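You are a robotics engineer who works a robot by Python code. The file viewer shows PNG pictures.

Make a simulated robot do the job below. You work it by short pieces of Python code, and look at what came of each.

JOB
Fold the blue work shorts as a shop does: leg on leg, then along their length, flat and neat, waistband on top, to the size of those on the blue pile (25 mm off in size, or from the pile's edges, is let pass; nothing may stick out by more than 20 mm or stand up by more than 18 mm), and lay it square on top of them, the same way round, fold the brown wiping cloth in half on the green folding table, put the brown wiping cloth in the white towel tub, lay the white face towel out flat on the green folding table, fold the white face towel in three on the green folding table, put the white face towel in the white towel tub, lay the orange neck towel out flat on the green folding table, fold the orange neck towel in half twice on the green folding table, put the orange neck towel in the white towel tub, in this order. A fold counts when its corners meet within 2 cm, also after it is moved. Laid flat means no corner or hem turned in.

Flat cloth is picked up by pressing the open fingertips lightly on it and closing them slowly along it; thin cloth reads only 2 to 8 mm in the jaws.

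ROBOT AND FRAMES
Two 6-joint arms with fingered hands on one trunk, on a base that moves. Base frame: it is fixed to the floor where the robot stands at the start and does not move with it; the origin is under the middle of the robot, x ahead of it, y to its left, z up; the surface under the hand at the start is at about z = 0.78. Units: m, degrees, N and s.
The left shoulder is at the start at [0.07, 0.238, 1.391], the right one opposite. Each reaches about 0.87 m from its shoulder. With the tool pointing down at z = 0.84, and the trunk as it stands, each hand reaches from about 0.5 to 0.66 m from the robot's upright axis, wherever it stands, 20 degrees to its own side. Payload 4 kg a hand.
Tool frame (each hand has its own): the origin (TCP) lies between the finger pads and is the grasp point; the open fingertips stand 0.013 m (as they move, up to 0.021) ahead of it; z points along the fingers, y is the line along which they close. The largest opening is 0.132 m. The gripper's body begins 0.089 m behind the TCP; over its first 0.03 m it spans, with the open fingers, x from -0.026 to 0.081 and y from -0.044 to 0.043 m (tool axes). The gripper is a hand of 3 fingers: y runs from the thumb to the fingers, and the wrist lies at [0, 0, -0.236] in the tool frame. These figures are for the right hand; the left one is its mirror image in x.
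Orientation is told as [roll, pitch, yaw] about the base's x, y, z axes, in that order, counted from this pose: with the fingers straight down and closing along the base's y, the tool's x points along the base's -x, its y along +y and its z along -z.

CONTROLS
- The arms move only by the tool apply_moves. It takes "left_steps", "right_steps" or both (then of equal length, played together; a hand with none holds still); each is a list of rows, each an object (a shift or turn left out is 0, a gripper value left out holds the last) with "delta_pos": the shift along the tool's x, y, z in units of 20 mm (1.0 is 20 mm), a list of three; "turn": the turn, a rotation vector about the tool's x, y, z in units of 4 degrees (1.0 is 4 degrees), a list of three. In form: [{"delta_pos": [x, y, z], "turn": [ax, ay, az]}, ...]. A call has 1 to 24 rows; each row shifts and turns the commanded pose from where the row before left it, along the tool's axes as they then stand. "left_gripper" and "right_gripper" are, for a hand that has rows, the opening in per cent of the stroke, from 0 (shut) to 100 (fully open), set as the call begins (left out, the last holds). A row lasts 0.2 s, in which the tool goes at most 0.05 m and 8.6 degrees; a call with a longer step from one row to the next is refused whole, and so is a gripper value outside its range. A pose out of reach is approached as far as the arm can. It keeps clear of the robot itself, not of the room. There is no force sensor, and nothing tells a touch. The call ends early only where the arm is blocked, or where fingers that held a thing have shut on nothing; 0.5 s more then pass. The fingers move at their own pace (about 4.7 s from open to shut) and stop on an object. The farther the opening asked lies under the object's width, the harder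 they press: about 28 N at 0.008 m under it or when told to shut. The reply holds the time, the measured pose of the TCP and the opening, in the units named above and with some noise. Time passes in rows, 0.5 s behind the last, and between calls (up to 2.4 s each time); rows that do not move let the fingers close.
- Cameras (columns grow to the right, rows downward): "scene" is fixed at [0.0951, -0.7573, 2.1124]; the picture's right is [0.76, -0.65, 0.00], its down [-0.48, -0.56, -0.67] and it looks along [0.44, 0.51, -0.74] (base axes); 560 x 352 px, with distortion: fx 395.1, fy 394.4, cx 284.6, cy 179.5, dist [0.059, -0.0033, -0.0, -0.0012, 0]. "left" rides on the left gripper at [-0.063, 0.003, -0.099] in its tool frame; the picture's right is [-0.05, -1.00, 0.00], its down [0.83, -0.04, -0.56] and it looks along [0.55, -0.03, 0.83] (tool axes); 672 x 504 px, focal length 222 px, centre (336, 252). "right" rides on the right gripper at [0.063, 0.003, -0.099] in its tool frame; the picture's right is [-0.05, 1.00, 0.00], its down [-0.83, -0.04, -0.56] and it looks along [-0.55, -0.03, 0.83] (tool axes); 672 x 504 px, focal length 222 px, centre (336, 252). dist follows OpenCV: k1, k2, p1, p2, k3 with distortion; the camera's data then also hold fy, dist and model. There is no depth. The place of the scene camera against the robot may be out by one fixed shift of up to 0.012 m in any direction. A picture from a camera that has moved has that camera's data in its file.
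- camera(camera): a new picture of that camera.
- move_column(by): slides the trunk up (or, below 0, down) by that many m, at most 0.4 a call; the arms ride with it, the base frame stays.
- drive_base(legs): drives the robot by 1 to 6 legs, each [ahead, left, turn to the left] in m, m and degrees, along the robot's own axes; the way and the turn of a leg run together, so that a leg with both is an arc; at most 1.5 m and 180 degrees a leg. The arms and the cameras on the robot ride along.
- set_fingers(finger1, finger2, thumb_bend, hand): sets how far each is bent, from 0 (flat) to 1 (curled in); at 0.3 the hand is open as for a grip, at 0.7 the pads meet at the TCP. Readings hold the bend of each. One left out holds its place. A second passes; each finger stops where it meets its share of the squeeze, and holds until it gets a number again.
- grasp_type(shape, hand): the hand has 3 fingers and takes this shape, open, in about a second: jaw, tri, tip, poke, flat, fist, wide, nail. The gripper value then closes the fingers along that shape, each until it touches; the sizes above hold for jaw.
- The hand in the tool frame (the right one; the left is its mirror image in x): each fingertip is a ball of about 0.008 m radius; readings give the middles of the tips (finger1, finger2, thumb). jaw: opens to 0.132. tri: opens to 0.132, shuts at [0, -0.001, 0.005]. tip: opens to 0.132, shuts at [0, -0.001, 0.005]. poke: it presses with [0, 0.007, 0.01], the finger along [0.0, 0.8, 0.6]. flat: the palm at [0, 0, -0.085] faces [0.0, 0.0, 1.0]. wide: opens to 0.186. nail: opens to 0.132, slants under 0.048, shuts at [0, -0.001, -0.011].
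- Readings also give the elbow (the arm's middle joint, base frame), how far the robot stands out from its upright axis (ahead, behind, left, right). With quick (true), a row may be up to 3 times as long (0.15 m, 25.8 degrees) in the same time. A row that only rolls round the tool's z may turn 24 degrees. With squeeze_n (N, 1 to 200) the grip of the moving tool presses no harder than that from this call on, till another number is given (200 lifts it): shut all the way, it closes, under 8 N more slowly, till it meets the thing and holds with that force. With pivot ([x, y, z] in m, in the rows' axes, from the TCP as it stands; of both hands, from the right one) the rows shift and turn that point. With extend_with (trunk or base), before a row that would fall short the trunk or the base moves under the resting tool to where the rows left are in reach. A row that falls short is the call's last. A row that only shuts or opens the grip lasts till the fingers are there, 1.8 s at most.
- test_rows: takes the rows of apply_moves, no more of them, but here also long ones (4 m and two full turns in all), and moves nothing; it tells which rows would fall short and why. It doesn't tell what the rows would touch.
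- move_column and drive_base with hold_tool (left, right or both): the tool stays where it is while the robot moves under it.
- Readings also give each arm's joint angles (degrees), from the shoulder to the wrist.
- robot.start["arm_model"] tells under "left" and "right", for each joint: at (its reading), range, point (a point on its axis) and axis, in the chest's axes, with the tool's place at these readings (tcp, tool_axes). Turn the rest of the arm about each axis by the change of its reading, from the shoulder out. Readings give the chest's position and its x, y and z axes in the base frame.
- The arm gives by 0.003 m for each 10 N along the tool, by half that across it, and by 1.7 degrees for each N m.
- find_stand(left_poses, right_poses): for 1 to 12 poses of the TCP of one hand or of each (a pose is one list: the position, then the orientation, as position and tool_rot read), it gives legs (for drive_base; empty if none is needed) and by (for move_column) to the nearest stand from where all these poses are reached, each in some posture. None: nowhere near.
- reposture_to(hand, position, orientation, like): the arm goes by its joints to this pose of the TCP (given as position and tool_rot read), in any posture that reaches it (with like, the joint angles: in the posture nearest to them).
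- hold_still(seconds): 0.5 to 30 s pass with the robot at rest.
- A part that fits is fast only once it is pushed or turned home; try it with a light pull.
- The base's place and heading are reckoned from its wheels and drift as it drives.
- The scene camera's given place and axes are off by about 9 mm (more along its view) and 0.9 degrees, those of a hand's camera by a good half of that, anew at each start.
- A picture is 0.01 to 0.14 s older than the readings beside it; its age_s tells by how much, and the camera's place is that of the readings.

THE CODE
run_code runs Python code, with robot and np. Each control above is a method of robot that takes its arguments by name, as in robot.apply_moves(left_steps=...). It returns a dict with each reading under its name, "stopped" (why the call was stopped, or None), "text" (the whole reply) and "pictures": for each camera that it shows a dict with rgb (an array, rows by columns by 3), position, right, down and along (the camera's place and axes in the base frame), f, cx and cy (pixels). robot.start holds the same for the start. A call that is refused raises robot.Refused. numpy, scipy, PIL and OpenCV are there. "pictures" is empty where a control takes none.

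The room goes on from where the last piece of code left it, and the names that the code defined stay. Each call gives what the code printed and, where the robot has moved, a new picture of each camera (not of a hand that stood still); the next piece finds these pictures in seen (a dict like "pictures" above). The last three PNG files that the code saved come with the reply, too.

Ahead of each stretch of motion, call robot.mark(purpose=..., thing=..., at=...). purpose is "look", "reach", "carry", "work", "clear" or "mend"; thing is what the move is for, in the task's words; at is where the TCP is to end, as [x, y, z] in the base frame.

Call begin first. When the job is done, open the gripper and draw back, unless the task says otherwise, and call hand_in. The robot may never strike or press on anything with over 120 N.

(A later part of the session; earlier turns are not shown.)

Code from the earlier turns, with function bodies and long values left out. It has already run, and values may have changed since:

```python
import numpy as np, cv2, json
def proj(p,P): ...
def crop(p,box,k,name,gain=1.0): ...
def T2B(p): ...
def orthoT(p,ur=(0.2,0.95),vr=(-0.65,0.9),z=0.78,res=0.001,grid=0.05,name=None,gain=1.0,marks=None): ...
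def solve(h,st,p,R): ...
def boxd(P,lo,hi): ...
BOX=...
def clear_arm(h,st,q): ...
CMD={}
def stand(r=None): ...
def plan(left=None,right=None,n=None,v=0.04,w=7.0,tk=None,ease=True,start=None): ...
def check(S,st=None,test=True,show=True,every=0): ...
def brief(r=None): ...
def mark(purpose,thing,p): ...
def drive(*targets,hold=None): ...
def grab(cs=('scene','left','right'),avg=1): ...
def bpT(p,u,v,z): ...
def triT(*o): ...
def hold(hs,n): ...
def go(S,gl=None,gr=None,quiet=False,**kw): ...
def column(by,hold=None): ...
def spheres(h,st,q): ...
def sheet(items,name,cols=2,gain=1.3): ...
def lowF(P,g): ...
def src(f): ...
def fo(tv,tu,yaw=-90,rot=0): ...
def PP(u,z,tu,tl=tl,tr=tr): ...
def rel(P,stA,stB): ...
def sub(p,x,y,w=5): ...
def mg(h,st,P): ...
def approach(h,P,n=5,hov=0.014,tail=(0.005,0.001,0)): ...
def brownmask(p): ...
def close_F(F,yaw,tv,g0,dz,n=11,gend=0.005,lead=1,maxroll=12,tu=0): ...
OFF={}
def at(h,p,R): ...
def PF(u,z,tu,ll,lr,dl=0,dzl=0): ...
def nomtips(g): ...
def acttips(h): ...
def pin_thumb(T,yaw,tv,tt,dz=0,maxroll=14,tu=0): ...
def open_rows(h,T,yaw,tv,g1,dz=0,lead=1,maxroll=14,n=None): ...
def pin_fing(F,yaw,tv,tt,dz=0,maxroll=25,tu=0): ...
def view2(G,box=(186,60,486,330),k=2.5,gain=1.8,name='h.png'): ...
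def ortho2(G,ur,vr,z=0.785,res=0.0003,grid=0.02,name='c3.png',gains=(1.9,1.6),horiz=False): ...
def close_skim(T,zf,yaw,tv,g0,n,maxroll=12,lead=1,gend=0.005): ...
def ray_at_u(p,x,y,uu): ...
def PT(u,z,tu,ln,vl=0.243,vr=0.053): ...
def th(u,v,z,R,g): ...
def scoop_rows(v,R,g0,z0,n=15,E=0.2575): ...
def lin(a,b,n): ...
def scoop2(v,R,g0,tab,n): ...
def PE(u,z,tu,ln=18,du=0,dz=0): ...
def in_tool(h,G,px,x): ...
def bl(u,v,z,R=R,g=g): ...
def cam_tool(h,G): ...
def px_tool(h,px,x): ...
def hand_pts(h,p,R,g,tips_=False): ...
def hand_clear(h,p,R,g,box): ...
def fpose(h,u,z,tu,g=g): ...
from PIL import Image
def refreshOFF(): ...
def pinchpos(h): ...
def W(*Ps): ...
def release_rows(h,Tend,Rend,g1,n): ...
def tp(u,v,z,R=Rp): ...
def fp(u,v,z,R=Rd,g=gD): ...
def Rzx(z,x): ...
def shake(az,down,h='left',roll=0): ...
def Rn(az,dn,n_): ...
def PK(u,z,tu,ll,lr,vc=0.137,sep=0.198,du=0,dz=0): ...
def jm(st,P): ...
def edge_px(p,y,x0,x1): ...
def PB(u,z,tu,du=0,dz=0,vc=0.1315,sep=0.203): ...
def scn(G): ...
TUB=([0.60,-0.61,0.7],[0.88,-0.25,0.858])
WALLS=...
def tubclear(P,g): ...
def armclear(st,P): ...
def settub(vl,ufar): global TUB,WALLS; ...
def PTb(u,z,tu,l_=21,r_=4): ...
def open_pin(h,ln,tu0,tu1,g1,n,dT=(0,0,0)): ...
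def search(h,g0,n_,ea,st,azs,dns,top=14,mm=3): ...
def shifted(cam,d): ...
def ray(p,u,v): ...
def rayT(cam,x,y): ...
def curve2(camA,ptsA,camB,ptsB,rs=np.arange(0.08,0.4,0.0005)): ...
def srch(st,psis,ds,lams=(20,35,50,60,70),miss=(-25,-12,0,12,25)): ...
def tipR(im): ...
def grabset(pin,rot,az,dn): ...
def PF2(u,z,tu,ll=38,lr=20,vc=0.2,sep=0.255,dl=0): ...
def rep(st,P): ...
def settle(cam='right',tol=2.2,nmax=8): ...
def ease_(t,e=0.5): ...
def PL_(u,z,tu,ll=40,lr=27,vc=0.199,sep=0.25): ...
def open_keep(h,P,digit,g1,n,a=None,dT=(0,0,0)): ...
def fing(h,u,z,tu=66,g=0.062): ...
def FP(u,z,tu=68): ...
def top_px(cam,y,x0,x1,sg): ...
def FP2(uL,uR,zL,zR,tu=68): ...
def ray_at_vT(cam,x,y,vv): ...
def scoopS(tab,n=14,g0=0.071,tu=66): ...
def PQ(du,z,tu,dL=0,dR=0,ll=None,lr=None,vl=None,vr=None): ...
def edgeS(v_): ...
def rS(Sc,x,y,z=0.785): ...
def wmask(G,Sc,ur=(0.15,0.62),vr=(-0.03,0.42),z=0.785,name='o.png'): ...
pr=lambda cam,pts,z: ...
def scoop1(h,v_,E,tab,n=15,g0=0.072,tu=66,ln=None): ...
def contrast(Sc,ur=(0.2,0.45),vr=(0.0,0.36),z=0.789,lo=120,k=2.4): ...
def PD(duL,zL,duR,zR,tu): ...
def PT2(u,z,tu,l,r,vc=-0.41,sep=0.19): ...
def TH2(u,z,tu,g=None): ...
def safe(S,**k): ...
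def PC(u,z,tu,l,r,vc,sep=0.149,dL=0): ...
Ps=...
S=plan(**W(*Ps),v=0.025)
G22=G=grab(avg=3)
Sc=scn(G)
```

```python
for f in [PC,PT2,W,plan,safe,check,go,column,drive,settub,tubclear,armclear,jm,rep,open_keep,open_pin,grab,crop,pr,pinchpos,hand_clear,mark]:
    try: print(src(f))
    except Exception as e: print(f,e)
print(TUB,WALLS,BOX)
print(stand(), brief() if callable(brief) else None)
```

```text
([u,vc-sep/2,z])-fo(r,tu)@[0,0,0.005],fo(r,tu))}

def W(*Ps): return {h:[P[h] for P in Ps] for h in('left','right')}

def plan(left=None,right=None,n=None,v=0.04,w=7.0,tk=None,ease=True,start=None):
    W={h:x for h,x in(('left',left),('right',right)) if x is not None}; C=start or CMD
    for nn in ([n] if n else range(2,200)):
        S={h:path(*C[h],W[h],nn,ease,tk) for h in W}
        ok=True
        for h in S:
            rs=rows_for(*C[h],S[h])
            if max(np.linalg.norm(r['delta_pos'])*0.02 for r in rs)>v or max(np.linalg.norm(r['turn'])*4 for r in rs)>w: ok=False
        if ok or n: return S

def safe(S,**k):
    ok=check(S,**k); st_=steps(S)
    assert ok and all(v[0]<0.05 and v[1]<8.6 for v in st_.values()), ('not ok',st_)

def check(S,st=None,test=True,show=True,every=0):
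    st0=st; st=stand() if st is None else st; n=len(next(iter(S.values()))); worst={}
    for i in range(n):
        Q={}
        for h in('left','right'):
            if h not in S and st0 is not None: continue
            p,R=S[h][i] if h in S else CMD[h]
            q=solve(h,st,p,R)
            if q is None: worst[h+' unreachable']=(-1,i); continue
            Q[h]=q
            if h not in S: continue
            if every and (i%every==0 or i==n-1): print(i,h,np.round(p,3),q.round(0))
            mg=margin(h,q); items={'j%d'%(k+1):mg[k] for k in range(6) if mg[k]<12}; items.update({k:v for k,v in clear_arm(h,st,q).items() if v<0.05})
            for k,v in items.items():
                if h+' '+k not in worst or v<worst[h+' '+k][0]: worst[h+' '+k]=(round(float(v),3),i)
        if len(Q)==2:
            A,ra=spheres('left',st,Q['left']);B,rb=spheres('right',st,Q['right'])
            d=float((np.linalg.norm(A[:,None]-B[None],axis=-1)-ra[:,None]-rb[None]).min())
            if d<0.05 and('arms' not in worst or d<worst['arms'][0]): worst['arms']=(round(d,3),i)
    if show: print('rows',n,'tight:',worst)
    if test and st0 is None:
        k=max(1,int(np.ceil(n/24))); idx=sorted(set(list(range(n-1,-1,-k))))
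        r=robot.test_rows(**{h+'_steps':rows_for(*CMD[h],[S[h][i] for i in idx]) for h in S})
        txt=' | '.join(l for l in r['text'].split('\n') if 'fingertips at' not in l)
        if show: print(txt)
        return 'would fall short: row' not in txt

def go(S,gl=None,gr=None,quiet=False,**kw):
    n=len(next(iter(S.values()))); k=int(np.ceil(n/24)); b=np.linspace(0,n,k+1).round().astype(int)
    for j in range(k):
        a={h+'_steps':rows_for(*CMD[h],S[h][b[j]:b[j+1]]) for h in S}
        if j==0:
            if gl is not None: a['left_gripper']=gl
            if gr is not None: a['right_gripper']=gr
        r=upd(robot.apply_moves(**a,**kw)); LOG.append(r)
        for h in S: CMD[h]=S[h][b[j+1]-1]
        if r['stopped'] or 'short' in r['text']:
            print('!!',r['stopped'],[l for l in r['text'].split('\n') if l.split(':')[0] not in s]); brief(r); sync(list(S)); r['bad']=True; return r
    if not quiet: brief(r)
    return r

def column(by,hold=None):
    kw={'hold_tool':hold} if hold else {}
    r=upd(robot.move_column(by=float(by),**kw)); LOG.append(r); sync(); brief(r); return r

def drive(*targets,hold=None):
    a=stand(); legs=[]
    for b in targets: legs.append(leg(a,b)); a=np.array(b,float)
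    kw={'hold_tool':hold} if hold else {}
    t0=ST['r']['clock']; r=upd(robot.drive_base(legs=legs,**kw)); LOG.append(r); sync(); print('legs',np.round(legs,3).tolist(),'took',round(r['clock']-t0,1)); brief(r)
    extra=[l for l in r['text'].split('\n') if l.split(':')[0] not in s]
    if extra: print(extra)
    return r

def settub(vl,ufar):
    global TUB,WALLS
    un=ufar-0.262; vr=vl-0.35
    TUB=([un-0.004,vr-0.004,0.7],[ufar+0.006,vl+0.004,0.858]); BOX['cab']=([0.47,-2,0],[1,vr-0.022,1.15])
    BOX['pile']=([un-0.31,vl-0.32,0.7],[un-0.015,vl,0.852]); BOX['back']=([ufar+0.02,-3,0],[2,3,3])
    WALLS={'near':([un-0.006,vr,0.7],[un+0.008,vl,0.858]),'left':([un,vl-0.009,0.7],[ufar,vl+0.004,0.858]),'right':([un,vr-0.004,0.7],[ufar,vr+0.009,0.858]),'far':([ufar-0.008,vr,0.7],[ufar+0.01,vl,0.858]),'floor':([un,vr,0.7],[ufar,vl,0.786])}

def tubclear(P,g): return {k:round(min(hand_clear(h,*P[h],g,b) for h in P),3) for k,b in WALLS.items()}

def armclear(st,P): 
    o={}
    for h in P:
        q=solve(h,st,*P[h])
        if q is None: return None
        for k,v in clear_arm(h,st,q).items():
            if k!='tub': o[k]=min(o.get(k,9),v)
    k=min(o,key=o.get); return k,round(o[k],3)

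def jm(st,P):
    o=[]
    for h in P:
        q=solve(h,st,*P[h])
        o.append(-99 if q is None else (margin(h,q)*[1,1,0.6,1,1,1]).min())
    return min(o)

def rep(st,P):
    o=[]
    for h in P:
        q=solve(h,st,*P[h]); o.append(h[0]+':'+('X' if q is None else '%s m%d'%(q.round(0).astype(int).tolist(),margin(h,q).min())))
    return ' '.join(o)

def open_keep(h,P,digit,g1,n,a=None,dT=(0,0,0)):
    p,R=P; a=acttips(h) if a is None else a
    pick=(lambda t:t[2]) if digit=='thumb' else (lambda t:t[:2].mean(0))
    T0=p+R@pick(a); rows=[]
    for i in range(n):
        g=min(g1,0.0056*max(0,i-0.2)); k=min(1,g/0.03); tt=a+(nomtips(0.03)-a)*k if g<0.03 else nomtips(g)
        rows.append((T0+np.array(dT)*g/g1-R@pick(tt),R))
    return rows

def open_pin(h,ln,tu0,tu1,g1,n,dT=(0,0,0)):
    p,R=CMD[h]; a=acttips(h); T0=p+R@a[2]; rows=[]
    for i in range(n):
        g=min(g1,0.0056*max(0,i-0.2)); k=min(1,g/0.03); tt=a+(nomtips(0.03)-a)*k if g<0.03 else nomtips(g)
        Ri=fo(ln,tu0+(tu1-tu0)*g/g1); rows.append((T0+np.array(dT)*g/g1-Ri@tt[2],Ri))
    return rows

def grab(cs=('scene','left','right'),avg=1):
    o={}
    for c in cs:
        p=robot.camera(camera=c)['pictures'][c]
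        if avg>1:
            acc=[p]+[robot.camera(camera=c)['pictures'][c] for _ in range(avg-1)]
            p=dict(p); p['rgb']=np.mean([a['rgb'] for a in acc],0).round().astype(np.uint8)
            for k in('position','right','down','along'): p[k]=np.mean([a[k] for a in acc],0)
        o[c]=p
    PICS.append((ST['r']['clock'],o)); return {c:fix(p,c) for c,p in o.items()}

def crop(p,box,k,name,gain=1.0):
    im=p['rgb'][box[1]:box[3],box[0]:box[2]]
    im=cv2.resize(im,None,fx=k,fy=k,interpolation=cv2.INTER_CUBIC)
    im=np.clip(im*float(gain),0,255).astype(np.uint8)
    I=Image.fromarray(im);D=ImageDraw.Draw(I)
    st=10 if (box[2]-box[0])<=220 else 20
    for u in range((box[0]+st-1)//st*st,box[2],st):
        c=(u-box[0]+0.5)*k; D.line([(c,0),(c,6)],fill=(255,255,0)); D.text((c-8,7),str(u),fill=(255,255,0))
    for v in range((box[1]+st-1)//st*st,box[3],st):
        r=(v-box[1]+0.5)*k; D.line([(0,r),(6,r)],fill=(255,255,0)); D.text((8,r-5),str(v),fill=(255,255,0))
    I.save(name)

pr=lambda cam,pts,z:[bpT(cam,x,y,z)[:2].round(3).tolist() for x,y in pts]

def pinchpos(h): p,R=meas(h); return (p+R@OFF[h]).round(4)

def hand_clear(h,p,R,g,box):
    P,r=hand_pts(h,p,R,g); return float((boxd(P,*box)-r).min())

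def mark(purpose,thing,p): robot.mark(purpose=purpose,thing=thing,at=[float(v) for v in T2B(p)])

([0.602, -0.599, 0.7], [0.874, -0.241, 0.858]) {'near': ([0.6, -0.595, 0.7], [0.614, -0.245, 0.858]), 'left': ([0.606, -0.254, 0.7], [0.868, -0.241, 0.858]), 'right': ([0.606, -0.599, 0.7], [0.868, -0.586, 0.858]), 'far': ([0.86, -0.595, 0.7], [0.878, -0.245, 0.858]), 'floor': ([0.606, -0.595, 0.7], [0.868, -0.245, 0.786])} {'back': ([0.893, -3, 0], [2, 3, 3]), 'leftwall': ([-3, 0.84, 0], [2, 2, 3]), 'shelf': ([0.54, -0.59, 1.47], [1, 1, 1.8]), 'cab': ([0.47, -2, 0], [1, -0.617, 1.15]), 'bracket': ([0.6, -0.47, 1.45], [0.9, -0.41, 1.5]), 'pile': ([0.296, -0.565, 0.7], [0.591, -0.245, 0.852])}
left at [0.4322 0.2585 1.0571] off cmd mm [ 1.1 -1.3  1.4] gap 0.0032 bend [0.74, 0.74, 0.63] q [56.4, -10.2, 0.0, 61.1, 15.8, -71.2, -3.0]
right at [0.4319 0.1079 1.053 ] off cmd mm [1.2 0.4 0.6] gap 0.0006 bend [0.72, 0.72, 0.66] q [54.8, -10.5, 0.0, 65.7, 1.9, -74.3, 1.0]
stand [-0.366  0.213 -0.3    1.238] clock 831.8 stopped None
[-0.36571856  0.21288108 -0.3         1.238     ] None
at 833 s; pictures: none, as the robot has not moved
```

```python
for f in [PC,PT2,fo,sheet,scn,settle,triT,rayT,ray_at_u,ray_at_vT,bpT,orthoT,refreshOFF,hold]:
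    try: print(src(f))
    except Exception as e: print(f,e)
G=grab(avg=2)
Image.fromarray(G['left']['rgb']).save('a.png');Image.fromarray(G['right']['rgb']).save('b.png')
Image.fromarray(cv2.resize(G['scene']['rgb'],None,fx=2,fy=2,interpolation=cv2.INTER_CUBIC)).save('c.png')
```

```text
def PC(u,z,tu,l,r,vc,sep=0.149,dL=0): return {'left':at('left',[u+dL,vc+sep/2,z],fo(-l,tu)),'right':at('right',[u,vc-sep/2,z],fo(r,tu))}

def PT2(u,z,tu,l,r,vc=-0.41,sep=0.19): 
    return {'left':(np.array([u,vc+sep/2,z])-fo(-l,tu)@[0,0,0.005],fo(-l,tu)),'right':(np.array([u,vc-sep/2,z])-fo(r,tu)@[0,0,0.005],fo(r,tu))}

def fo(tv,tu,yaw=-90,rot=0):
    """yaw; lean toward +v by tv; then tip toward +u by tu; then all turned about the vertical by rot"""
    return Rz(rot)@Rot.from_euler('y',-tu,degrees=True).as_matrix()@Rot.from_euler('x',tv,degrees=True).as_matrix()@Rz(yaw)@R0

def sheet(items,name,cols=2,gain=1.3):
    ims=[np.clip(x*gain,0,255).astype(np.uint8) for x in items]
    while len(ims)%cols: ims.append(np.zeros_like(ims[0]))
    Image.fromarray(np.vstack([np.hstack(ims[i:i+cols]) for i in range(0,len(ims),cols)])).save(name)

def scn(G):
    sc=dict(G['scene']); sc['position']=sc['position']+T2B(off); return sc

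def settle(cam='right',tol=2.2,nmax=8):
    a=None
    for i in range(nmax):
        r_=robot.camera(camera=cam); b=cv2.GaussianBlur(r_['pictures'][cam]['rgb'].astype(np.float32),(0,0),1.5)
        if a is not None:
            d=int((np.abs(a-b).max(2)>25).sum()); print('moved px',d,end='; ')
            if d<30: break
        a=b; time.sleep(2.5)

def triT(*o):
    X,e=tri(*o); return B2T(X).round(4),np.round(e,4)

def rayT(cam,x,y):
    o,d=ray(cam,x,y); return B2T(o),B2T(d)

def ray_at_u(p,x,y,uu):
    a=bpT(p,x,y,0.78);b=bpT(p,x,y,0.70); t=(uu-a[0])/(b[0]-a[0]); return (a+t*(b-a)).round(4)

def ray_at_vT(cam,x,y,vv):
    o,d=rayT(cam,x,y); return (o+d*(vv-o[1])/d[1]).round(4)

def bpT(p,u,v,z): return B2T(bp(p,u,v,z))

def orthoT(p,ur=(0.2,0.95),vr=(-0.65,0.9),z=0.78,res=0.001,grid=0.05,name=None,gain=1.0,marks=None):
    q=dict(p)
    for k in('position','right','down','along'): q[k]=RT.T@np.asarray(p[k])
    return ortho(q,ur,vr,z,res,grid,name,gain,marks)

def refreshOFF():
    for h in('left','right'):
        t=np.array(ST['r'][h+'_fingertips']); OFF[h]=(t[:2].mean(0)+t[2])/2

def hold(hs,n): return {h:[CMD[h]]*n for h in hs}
at 833 s; pictures: a.png, b.png, c.png
```

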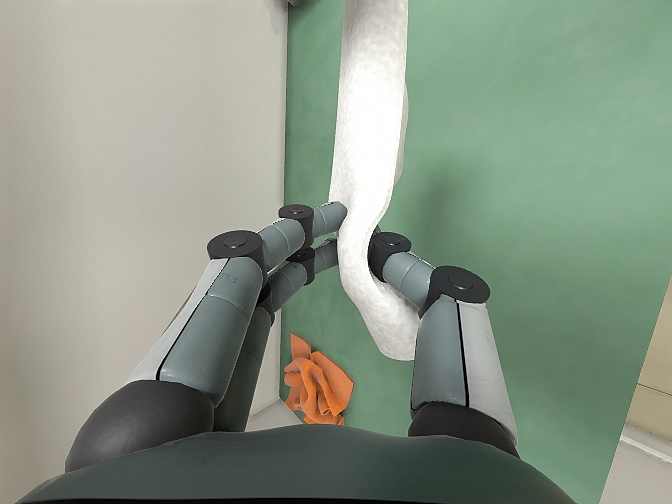

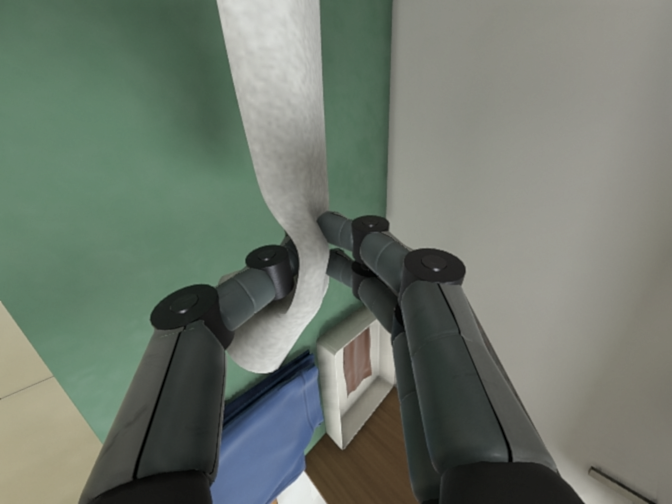

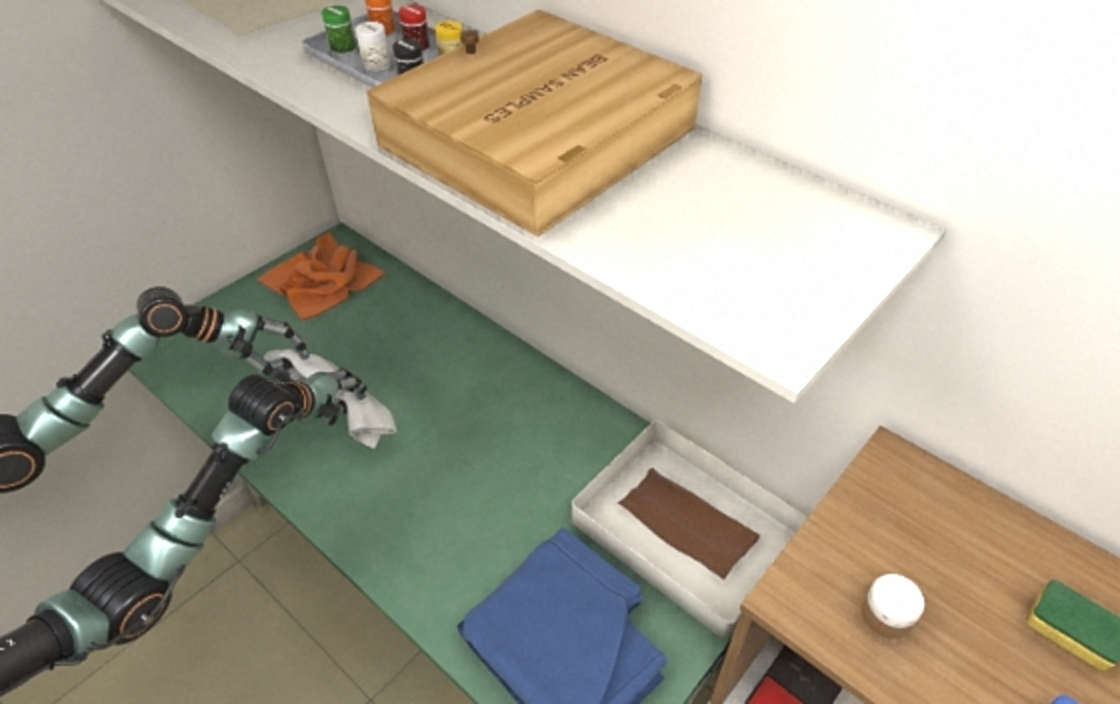

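```python
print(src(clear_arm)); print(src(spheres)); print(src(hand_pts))
st0=stand()
def ride(P,a,b):
    d=np.array([b[0]-a[0],b[1]-a[1],b[3]-a[3]]); return {h:(P[h][0]+d,P[h][1]) for h in P}
P0={h:CMD[h] for h in CMD}
for tgt in [(-0.035,-0.385),(-0.04,-0.37),(-0.04,-0.36)]:
  print(tgt)
  for k in (0.5,0.75,0.9,1.0):
    st=np.array([st0[0]+k*(tgt[0]-st0[0]),st0[1]+k*(tgt[1]-st0[1]),st0[2],1.16]); P=ride(P0,st0,st)
    print('  ',k,armclear(st,P),tubclear(P,0.003))
for st in [np.array([-0.035,-0.385,0,1.16]),np.array([-0.035,-0.36,0,1.16]),np.array([-0.035,-0.37,0,1.16])]:
  print(st)
  for (u,z,tu) in [(0.83,0.90,46),(0.81,0.89,45),(0.78,0.85,46),(0.76,0.818,47),(0.74,0.815,47),(0.72,0.815,45)]:
    P=PC(u,z,tu,24,10,-0.415); print('  ',u,z,tu,rep(st,P),armclear(st,P),tubclear(P,0.003))
```

```text
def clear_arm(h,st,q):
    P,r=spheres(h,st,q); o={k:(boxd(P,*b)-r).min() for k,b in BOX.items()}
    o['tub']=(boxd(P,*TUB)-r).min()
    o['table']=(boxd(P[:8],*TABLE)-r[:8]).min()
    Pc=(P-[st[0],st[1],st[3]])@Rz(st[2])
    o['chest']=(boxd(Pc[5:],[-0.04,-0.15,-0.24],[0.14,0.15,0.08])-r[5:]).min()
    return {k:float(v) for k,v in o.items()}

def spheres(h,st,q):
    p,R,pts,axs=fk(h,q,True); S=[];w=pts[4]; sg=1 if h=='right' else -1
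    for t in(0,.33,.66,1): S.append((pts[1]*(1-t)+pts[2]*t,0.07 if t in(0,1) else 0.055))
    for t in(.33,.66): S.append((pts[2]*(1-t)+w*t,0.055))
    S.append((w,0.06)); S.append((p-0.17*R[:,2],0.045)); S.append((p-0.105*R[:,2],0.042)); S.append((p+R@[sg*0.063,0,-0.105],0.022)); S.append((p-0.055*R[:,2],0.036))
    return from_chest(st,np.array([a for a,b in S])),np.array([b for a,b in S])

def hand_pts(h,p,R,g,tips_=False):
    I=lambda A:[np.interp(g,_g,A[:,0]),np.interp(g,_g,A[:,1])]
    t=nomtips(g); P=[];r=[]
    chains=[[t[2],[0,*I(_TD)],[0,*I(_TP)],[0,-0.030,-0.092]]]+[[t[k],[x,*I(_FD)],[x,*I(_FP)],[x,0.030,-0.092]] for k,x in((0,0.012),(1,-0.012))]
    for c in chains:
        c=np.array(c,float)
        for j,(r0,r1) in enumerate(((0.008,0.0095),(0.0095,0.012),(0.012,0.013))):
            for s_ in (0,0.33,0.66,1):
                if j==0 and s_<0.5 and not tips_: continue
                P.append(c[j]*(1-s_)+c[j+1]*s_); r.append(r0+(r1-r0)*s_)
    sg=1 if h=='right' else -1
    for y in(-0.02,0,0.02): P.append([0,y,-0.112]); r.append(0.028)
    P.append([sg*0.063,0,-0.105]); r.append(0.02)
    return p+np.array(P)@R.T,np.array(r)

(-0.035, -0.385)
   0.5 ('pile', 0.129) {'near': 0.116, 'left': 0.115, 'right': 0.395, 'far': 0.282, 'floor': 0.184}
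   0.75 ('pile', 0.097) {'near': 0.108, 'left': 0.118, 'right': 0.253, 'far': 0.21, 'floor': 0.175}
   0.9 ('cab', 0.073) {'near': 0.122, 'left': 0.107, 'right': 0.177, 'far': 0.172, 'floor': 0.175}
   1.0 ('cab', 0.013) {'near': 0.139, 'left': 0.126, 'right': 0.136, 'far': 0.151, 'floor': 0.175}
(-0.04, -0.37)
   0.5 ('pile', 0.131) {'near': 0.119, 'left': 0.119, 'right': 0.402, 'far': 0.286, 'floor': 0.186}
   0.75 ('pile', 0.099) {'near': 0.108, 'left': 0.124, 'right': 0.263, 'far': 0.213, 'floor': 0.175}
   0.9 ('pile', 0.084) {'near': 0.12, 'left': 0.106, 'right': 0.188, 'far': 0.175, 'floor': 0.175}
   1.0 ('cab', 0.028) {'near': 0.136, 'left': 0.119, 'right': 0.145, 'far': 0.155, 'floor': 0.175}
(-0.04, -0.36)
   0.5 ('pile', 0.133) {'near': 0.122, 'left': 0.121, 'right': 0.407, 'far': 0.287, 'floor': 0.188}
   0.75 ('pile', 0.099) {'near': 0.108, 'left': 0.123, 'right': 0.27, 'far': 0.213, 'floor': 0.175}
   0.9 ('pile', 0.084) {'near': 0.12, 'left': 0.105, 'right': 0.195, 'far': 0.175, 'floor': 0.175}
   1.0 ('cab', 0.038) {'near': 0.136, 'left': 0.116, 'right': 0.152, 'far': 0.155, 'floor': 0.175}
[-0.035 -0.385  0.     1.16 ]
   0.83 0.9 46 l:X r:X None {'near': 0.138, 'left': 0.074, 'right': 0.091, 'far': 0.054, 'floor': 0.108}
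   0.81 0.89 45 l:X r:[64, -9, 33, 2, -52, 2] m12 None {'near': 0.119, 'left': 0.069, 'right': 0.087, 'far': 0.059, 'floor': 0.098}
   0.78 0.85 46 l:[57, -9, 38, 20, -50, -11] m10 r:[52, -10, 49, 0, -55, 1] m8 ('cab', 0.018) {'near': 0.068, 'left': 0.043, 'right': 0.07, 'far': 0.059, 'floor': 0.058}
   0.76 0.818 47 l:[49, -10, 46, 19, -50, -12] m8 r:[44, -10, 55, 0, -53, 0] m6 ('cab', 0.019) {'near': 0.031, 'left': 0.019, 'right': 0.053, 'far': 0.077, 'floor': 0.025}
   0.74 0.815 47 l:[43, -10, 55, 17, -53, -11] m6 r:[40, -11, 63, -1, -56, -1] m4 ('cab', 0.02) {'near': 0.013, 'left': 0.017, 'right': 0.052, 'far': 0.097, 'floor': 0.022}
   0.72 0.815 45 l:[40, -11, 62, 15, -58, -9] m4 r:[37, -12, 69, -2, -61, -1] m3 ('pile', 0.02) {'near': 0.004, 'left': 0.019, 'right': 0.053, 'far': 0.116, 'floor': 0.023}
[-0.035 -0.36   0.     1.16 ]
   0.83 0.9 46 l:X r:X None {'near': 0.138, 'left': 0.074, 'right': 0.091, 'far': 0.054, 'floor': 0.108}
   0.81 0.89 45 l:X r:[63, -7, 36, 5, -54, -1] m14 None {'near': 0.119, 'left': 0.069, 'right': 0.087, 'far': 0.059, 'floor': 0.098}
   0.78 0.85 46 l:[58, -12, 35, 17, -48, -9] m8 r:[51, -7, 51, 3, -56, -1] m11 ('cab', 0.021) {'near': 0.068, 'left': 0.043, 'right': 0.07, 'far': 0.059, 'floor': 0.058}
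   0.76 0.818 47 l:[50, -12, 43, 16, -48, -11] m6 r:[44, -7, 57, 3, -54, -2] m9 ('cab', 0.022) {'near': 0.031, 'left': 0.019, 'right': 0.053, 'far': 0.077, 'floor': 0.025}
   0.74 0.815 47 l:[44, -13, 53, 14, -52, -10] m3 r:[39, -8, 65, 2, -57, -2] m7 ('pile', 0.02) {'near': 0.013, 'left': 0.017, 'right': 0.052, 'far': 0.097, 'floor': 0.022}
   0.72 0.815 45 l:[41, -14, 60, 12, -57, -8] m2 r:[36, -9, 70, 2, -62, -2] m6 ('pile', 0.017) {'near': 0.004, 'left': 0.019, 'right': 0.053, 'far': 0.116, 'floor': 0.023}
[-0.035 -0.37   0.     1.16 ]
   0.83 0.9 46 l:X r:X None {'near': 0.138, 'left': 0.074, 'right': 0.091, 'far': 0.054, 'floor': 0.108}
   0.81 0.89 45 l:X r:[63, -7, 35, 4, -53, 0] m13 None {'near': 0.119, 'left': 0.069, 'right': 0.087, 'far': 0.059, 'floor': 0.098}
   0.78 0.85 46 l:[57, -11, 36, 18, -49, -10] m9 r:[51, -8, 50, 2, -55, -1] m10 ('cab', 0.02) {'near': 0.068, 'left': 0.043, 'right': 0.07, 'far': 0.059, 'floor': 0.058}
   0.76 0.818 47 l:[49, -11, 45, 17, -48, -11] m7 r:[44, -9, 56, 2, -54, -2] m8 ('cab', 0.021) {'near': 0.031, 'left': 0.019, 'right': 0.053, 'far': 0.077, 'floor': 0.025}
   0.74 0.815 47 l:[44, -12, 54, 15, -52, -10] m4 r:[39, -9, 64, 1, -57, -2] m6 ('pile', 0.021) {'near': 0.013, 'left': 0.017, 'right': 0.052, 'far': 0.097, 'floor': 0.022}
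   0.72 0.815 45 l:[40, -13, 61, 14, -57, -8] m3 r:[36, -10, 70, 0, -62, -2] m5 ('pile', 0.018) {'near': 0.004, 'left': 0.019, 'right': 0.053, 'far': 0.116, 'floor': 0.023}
at 833 s; pictures: none, as the robot has not moved
```

```python
mark('carry','white face towel',[0.76,-0.40,0.97])
r=column(-0.078)
r=drive([-0.04,-0.365,0])
G=grab(avg=2)
Image.fromarray(G['left']['rgb']).save('a.png');Image.fromarray(G['right']['rgb']).save('b.png')
Image.fromarray(cv2.resize(G['scene']['rgb'],None,fx=2,fy=2,interpolation=cv2.INTER_CUBIC)).save('c.png')
```

```text
left at [0.4322 0.2586 0.9796] off cmd mm [0. 0. 0.] gap 0.0032 bend [0.74, 0.74, 0.63] q [56.5, -10.1, 0.0, 60.9, 15.9, -71.2, -3.1]
right at [0.4307 0.1077 0.976 ] off cmd mm [0. 0. 0.] gap 0.0006 bend [0.72, 0.72, 0.66] q [54.7, -10.5, 0.0, 66.0, 1.9, -74.5, 1.0]
stand [-0.367  0.213 -0.3    1.16 ] clock 834.1 stopped None
legs [[0.328, -0.577, 0.3]] took 3.6
left at [ 0.755  -0.3159  0.9787] off cmd mm [0. 0. 0.] gap 0.0032 bend [0.74, 0.74, 0.63] q [56.4, -10.1, 0.0, 61.1, 15.8, -71.2, -3.0]
right at [ 0.754  -0.4666  0.9746] off cmd mm [0. 0. 0.] gap 0.0006 bend [0.72, 0.72, 0.66] q [54.7, -10.5, 0.0, 65.9, 1.9, -74.4, 1.0]
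stand [-0.043 -0.362 -0.2    1.16 ] clock 837.7 stopped None
at 838 s; pictures: scene, right, left, a.png, b.png, c.png
```

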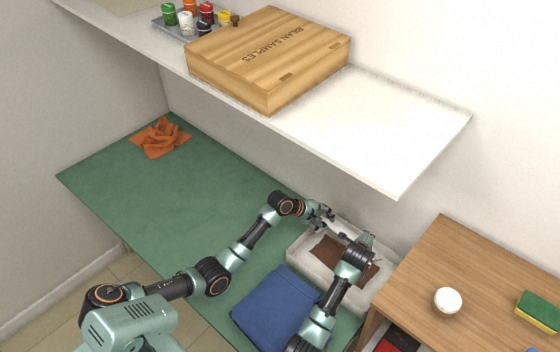

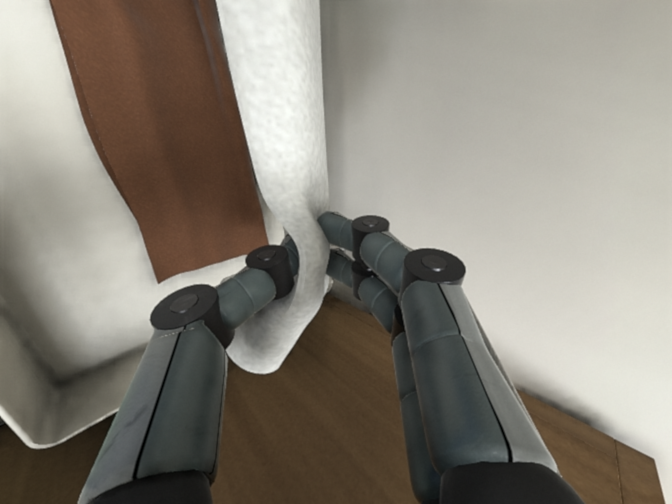

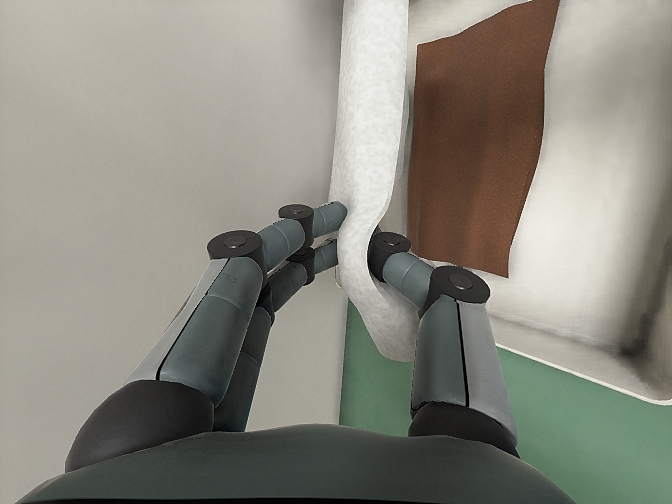

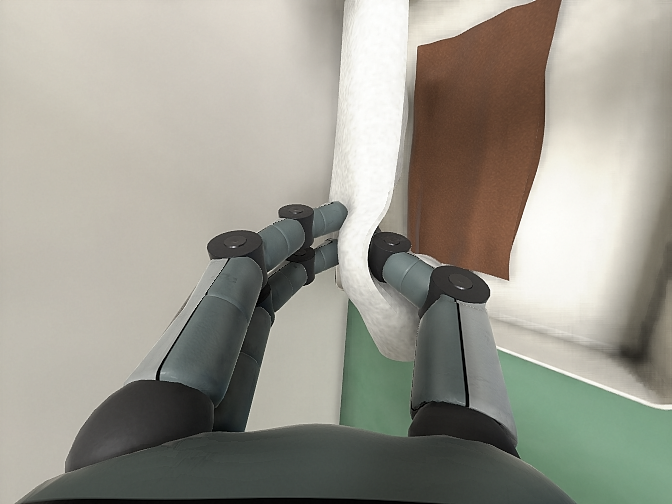

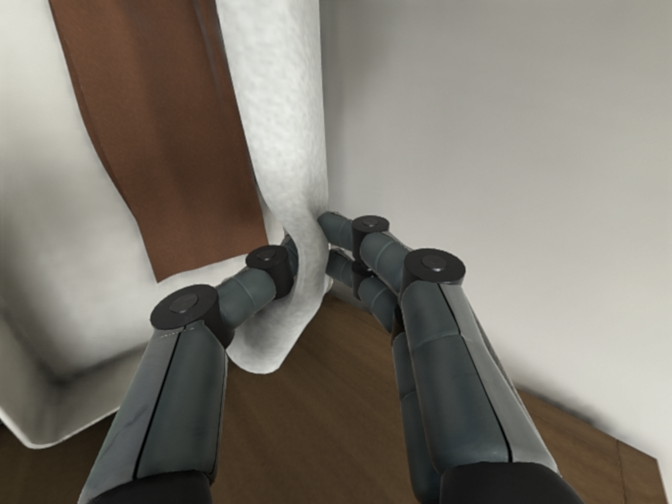

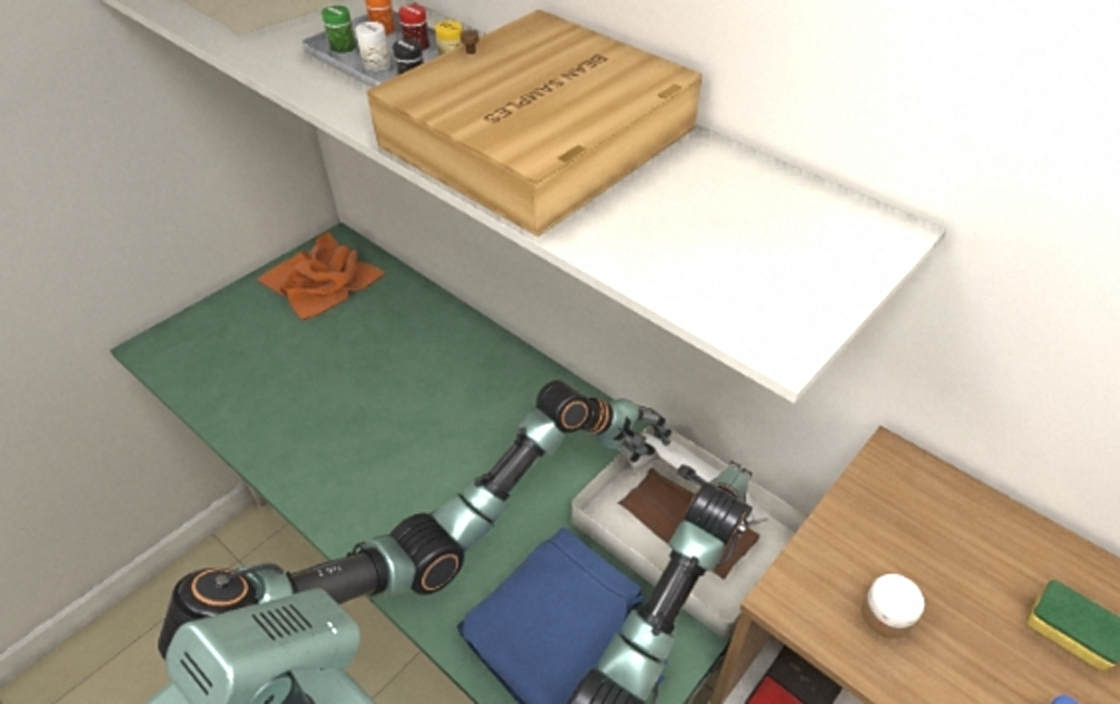

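```python
L,R_=G['left'],G['right']
print('left rim',pr(L,[(500,349),(560,371),(620,393),(660,407),(671,404)],0.855))
print('right cam rim',pr(R_,[(2,417),(15,433),(30,446),(50,445),(80,430),(118,410)],0.855))
print('far-left rim',pr(L,[(337,283)],0.855))
print('brown L',pr(L,[(509,280),(411,254),(417,47),(560,2)],0.79))
print('brown R',pr(R_,[(159,282),(268,247)],0.79))
print('tri brown far right',triT((L,417,47),(R_,268,247)))
print('wall/table line',pr(L,[(347,305),(341,420)],0.781))
print('cab',pr(R_,[(518,386),(640,434),(655,458)],1.15))
refreshOFF(); print(pinchpos('left'),pinchpos('right'))
crop(L,(320,180,672,430),3,'a.png');crop(R_,(0,200,360,470),3,'b.png')
```

```text
left rim [[0.686, -0.23], [0.653, -0.23], [0.628, -0.23], [0.614, -0.23], [0.611, -0.234]]
right cam rim [[0.599, -0.543], [0.599, -0.557], [0.6, -0.571], [0.605, -0.578], [0.618, -0.579], [0.637, -0.581]]
far-left rim [[0.864, -0.24]]
brown L [[0.694, -0.273], [0.797, -0.283], [0.816, -0.528], [0.693, -0.507]]
brown R [[0.69, -0.519], [0.809, -0.519]]
tri brown far right (array([ 0.8003, -0.5103,  0.8135]), array([0.0027, 0.0027]))
wall/table line [[0.908, -0.176], [0.905, 0.052]]
cab [[3.192, -2.802], [0.955, -0.667], [0.922, -0.653]]
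[ 0.7503 -0.3176  0.9685] [ 0.7534 -0.4656  0.9672]
at 838 s; pictures: a.png, b.png
```

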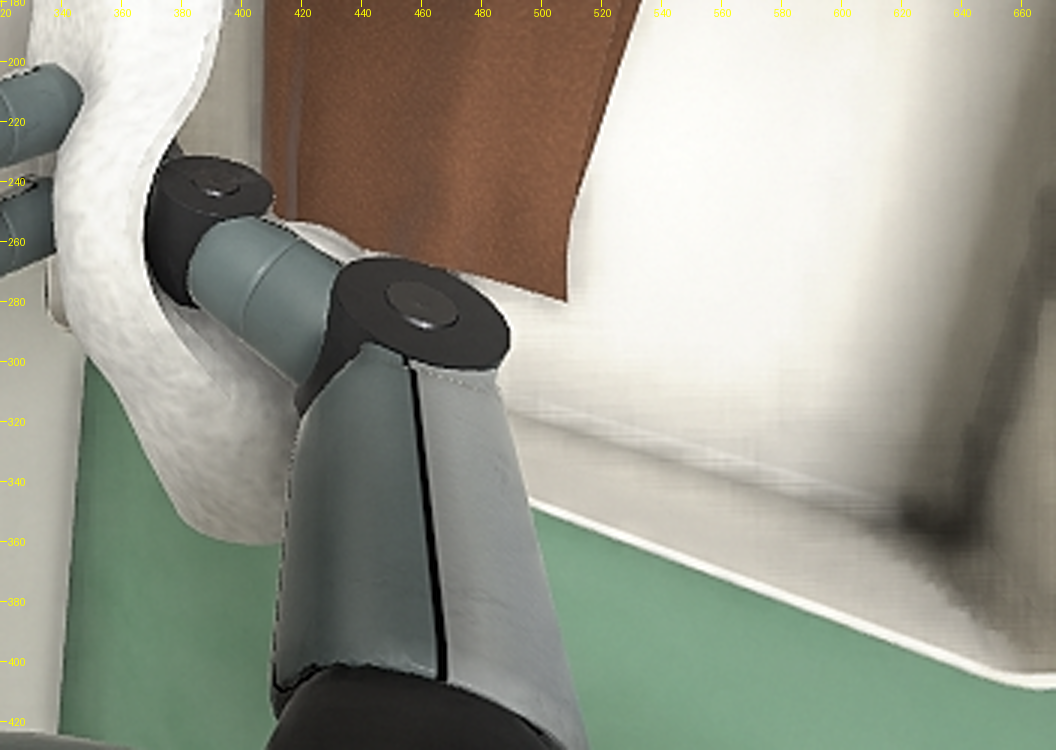

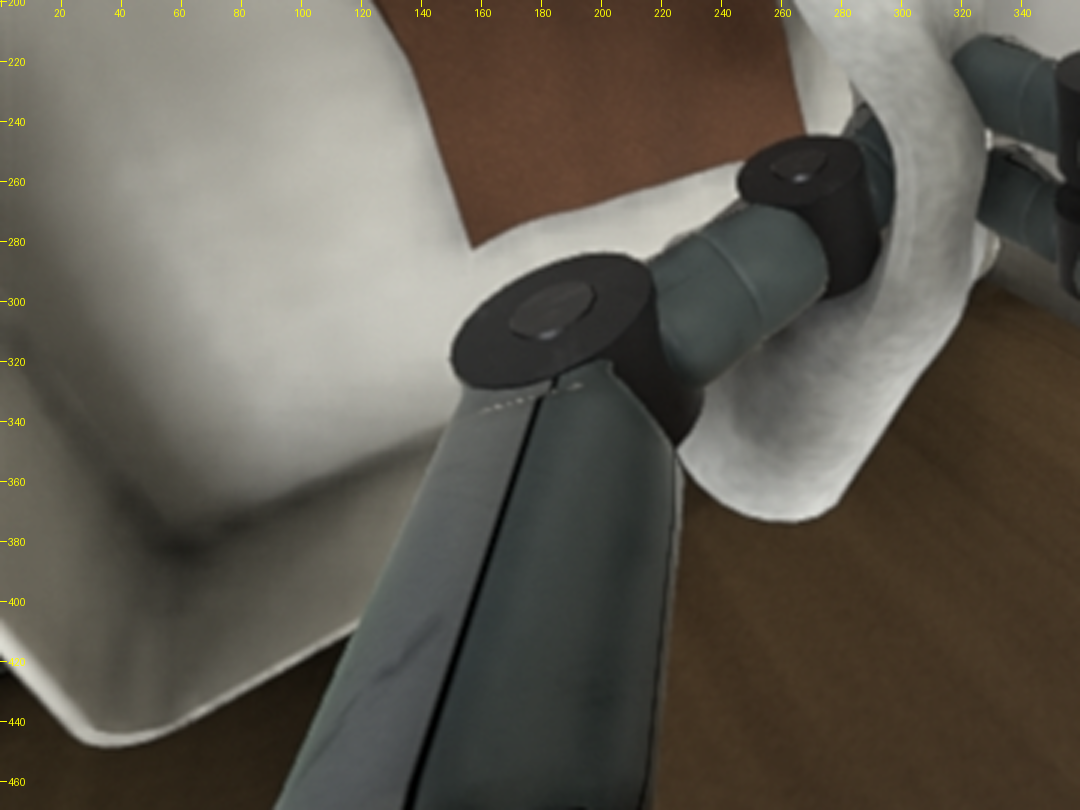

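```python
print('floor corners',pr(L,[(632,352),(500,317)],0.786),pr(R_,[(61,381),(145,348)],0.786))
settub(-0.230,0.864)
st=stand()
for (u,z,tu) in [(0.81,0.91,58),(0.82,0.89,58),(0.815,0.88,57),(0.805,0.868,55),(0.78,0.845,51),(0.755,0.824,46),(0.745,0.815,44),(0.74,0.812,42),(0.73,0.812,40)]:
    P=PC(u,z,tu,24,11,-0.405); print('  ',u,z,tu,rep(st,P),armclear(st,P),tubclear(P,0.003))
print(OFF)
```

```text
floor corners [[0.613, -0.234], [0.697, -0.232]] [[0.604, -0.578], [0.659, -0.584]]
   0.81 0.91 58 l:[61, -10, 35, 22, -39, -17] m10 r:[54, -8, 49, 4, -45, -4] m11 ('cab', 0.011) {'near': 0.111, 'left': 0.078, 'right': 0.085, 'far': 0.071, 'floor': 0.111}
   0.82 0.89 58 l:[70, -10, 13, 32, -28, -27] m0 r:[57, -8, 40, 6, -39, -5] m11 ('cab', 0.01) {'near': 0.105, 'left': 0.064, 'right': 0.076, 'far': 0.05, 'floor': 0.091}
   0.815 0.88 57 l:[67, -10, 18, 29, -31, -24] m3 r:[56, -8, 41, 5, -40, -4] m11 ('cab', 0.01) {'near': 0.096, 'left': 0.056, 'right': 0.072, 'far': 0.05, 'floor': 0.082}
   0.805 0.868 55 l:[63, -10, 25, 25, -35, -20] m10 r:[54, -8, 43, 5, -42, -4] m11 ('cab', 0.01) {'near': 0.085, 'left': 0.049, 'right': 0.066, 'far': 0.046, 'floor': 0.072}
   0.78 0.845 51 l:[55, -10, 37, 20, -43, -14] m9 r:[49, -8, 50, 4, -48, -3] m9 ('cab', 0.011) {'near': 0.059, 'left': 0.036, 'right': 0.056, 'far': 0.056, 'floor': 0.051}
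   0.755 0.824 46 l:[51, -11, 43, 18, -49, -11] m7 r:[46, -8, 54, 3, -55, -2] m8 ('cab', 0.012) {'near': 0.035, 'left': 0.027, 'right': 0.05, 'far': 0.077, 'floor': 0.032}
   0.745 0.815 44 l:[50, -11, 45, 17, -52, -9] m7 r:[45, -9, 56, 3, -57, -2] m8 ('cab', 0.012) {'near': 0.026, 'left': 0.024, 'right': 0.047, 'far': 0.086, 'floor': 0.023}
   0.74 0.812 42 l:[50, -11, 45, 17, -54, -8] m7 r:[45, -9, 56, 3, -59, -1] m8 ('cab', 0.012) {'near': 0.024, 'left': 0.024, 'right': 0.047, 'far': 0.09, 'floor': 0.021}
   0.73 0.812 40 l:[49, -11, 48, 16, -57, -7] m7 r:[45, -9, 58, 3, -62, -1] m8 ('cab', 0.012) {'near': 0.02, 'left': 0.025, 'right': 0.049, 'far': 0.099, 'floor': 0.021}
{'left': array([ 0.    , -0.0106,  0.0041]), 'right': array([ 0.000025, -0.00575 ,  0.00475 ])}
at 838 s; pictures: none, as the robot has not moved
```

```python
for x,y in [(345,303),(518,386),(560,408),(600,424),(640,434),(655,458)]:
    o,d=rayT(R_,x,y); print(x,y,(o+d*(0.90-o[0])/d[0]).round(3))
Sc=scn(G)
print('cab top',pr(Sc,[(371,301.5),(440.5,214)],1.15), 'tub rim',pr(Sc,[(286,251),(328,211),(363,316)],0.855))
P=PC(0.805,0.868,55,24,11,-0.405); q=solve('right',st,*P['right']); Pp,rr=spheres('right',st,q)
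print(np.c_[Pp.round(3),rr,(boxd(Pp,*BOX['cab'])-rr).round(3)])
q=solve('right',st,*CMD['right']); Pp,rr=spheres('right',st,q)
print(np.c_[Pp.round(3),rr,(boxd(Pp,*BOX['cab'])-rr).round(3)])
```

```text
345 303 [ 0.9   -0.635  0.837]
518 386 [ 0.9   -0.629  1.062]
560 408 [ 0.9   -0.63   1.091]
600 424 [ 0.9   -0.626  1.113]
640 434 [ 0.9   -0.618  1.131]
655 458 [ 0.9   -0.632  1.141]
cab top [[0.499, -0.641], [0.883, -0.65]] tub rim [[0.614, -0.255], [0.87, -0.263], [0.59, -0.608]]
[[ 0.025 -0.601  1.16   0.07   0.375]
 [ 0.116 -0.587  1.107  0.055  0.299]
 [ 0.207 -0.573  1.053  0.055  0.21 ]
 [ 0.3   -0.558  0.998  0.07   0.106]
 [ 0.404 -0.547  1.001  0.055  0.031]
 [ 0.508 -0.537  1.005  0.055  0.01 ]
 [ 0.615 -0.525  1.008  0.06   0.017]
 [ 0.668 -0.513  0.971  0.045  0.044]
 [ 0.72  -0.5    0.934  0.042  0.06 ]
 [ 0.711 -0.438  0.941  0.022  0.142]
 [ 0.761 -0.491  0.906  0.036  0.075]]
[[ 0.025 -0.601  1.16   0.07   0.375]
 [ 0.116 -0.582  1.109  0.055  0.299]
 [ 0.207 -0.563  1.058  0.055  0.21 ]
 [ 0.301 -0.544  1.005  0.07   0.108]
 [ 0.396 -0.535  1.048  0.055  0.045]
 [ 0.491 -0.525  1.091  0.055  0.022]
 [ 0.589 -0.516  1.135  0.06   0.026]
 [ 0.635 -0.502  1.09   0.045  0.055]
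 [ 0.681 -0.488  1.046  0.042  0.072]
 [ 0.671 -0.427  1.055  0.022  0.153]
 [ 0.716 -0.478  1.012  0.036  0.088]]
at 838 s; pictures: none, as the robot has not moved
```

```python
BOX['cab']=([0.47,-2,0],[1,-0.62,1.15])
P1=PC(0.785,0.945,51,24,11,-0.404,dL=-0.003); P2=PC(0.812,0.893,56,24,11,-0.405,dL=-0.003)
S=plan(**W(P1,P2),v=0.018); safe(S)
mark('carry','white face towel',[0.745,-0.405,0.815])
r=go(S)
G=grab(avg=2); L,R_=G['left'],G['right']
crop(G['scene'],(280,170,420,320),7,'c.png')
```

```text
rows 8 tight: {'left j2': (9.181, 2), 'right j2': (9.345, 0), 'right cab': (0.028, 7), 'left tub': (0.038, 7), 'right tub': (0.037, 7)}
every row is in reach
left at [ 0.8126 -0.327   0.9038] off cmd mm [ 0.8  1.9 -0.1] gap 0.0029 bend [0.74, 0.74, 0.63] q [61.3, -10.2, 0.0, 32.4, 21.7, -39.0, -15.8]
right at [ 0.8107 -0.4767  0.9003] off cmd mm [-0.6  3.7 -0.1] gap 0.001 bend [0.72, 0.72, 0.66] q [55.1, -8.0, 0.0, 45.6, 4.6, -44.8, -3.5]
stand [-0.044 -0.359 -0.3    1.16 ] clock 841.7 stopped None
at 842 s; pictures: scene, right, left, c.png
```

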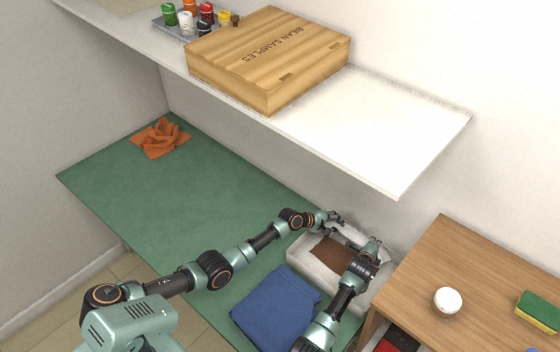

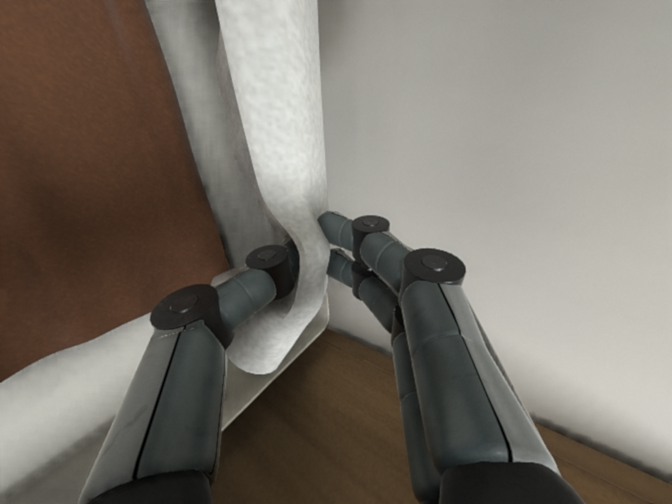

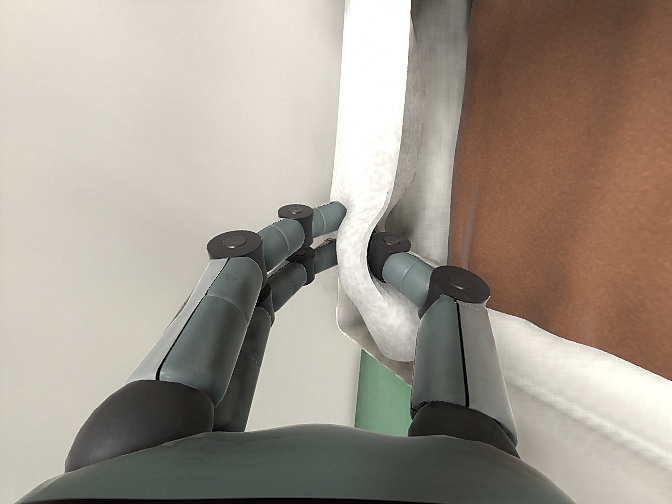

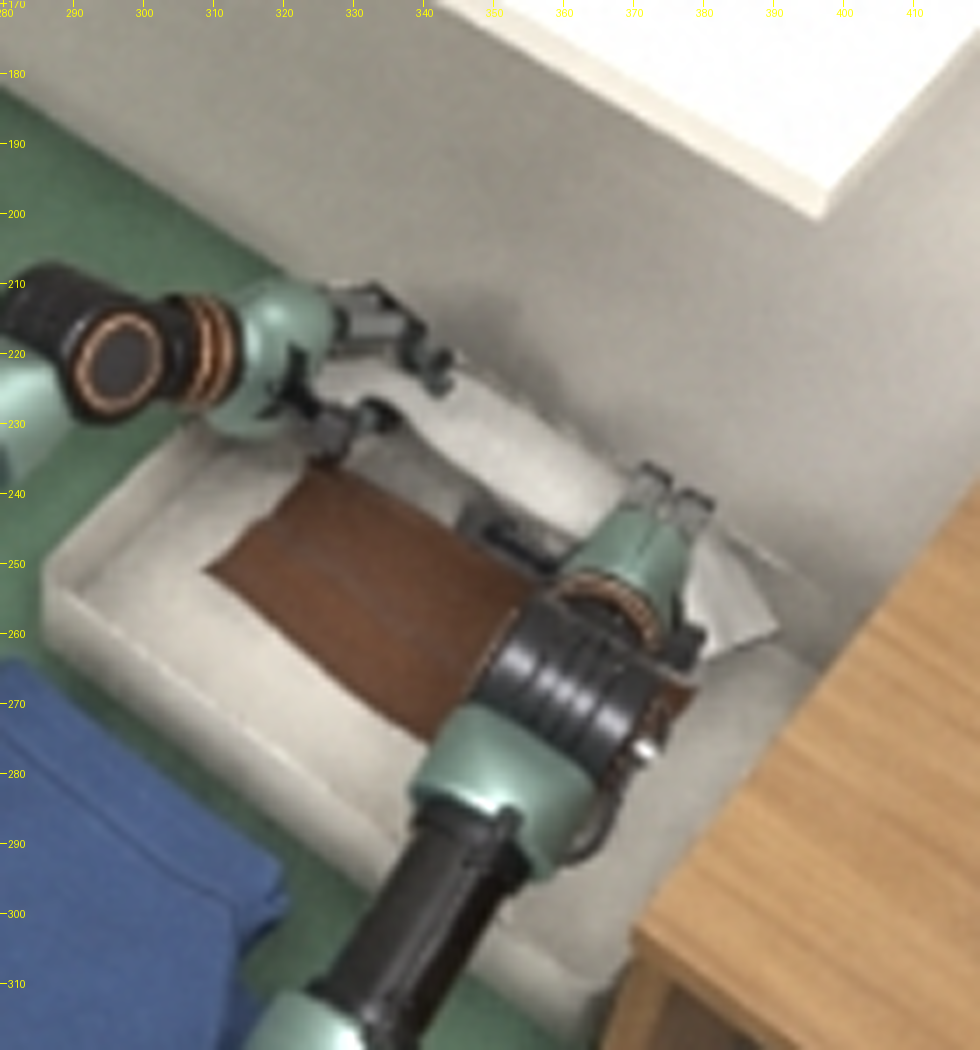

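```python
Ps=[PC(u,z,tu,24,11,-0.405,dL=-0.003) for u,z,tu in [(0.808,0.872,55),(0.786,0.847,52),(0.764,0.829,48)]]
S=plan(**W(*Ps),v=0.013); safe(S)
r=go(S)
G=grab(avg=2); L,R_=G['left'],G['right']
crop(G['scene'],(280,170,420,320),7,'c.png')
```

```text
rows 10 tight: {'left j2': (7.878, 9), 'left tub': (-0.021, 9), 'right j2': (9.472, 9), 'right cab': (0.029, 3), 'right tub': (-0.022, 9), 'left j3': (10.925, 2), 'right pile': (0.046, 9)}
every row is in reach
left at [ 0.7648 -0.3271  0.8391] off cmd mm [-0.5  1.7 -0.3] gap 0.0029 bend [0.74, 0.74, 0.63] q [50.3, -10.9, 0.0, 45.2, 17.5, -48.0, -11.0]
right at [ 0.7643 -0.4769  0.8362] off cmd mm [-0.1  3.5 -0.2] gap 0.001 bend [0.72, 0.72, 0.66] q [46.4, -8.5, 0.0, 54.2, 3.5, -52.3, -2.7]
stand [-0.044 -0.359 -0.3    1.16 ] clock 844.4 stopped None
at 844 s; pictures: scene, right, left, c.png
```

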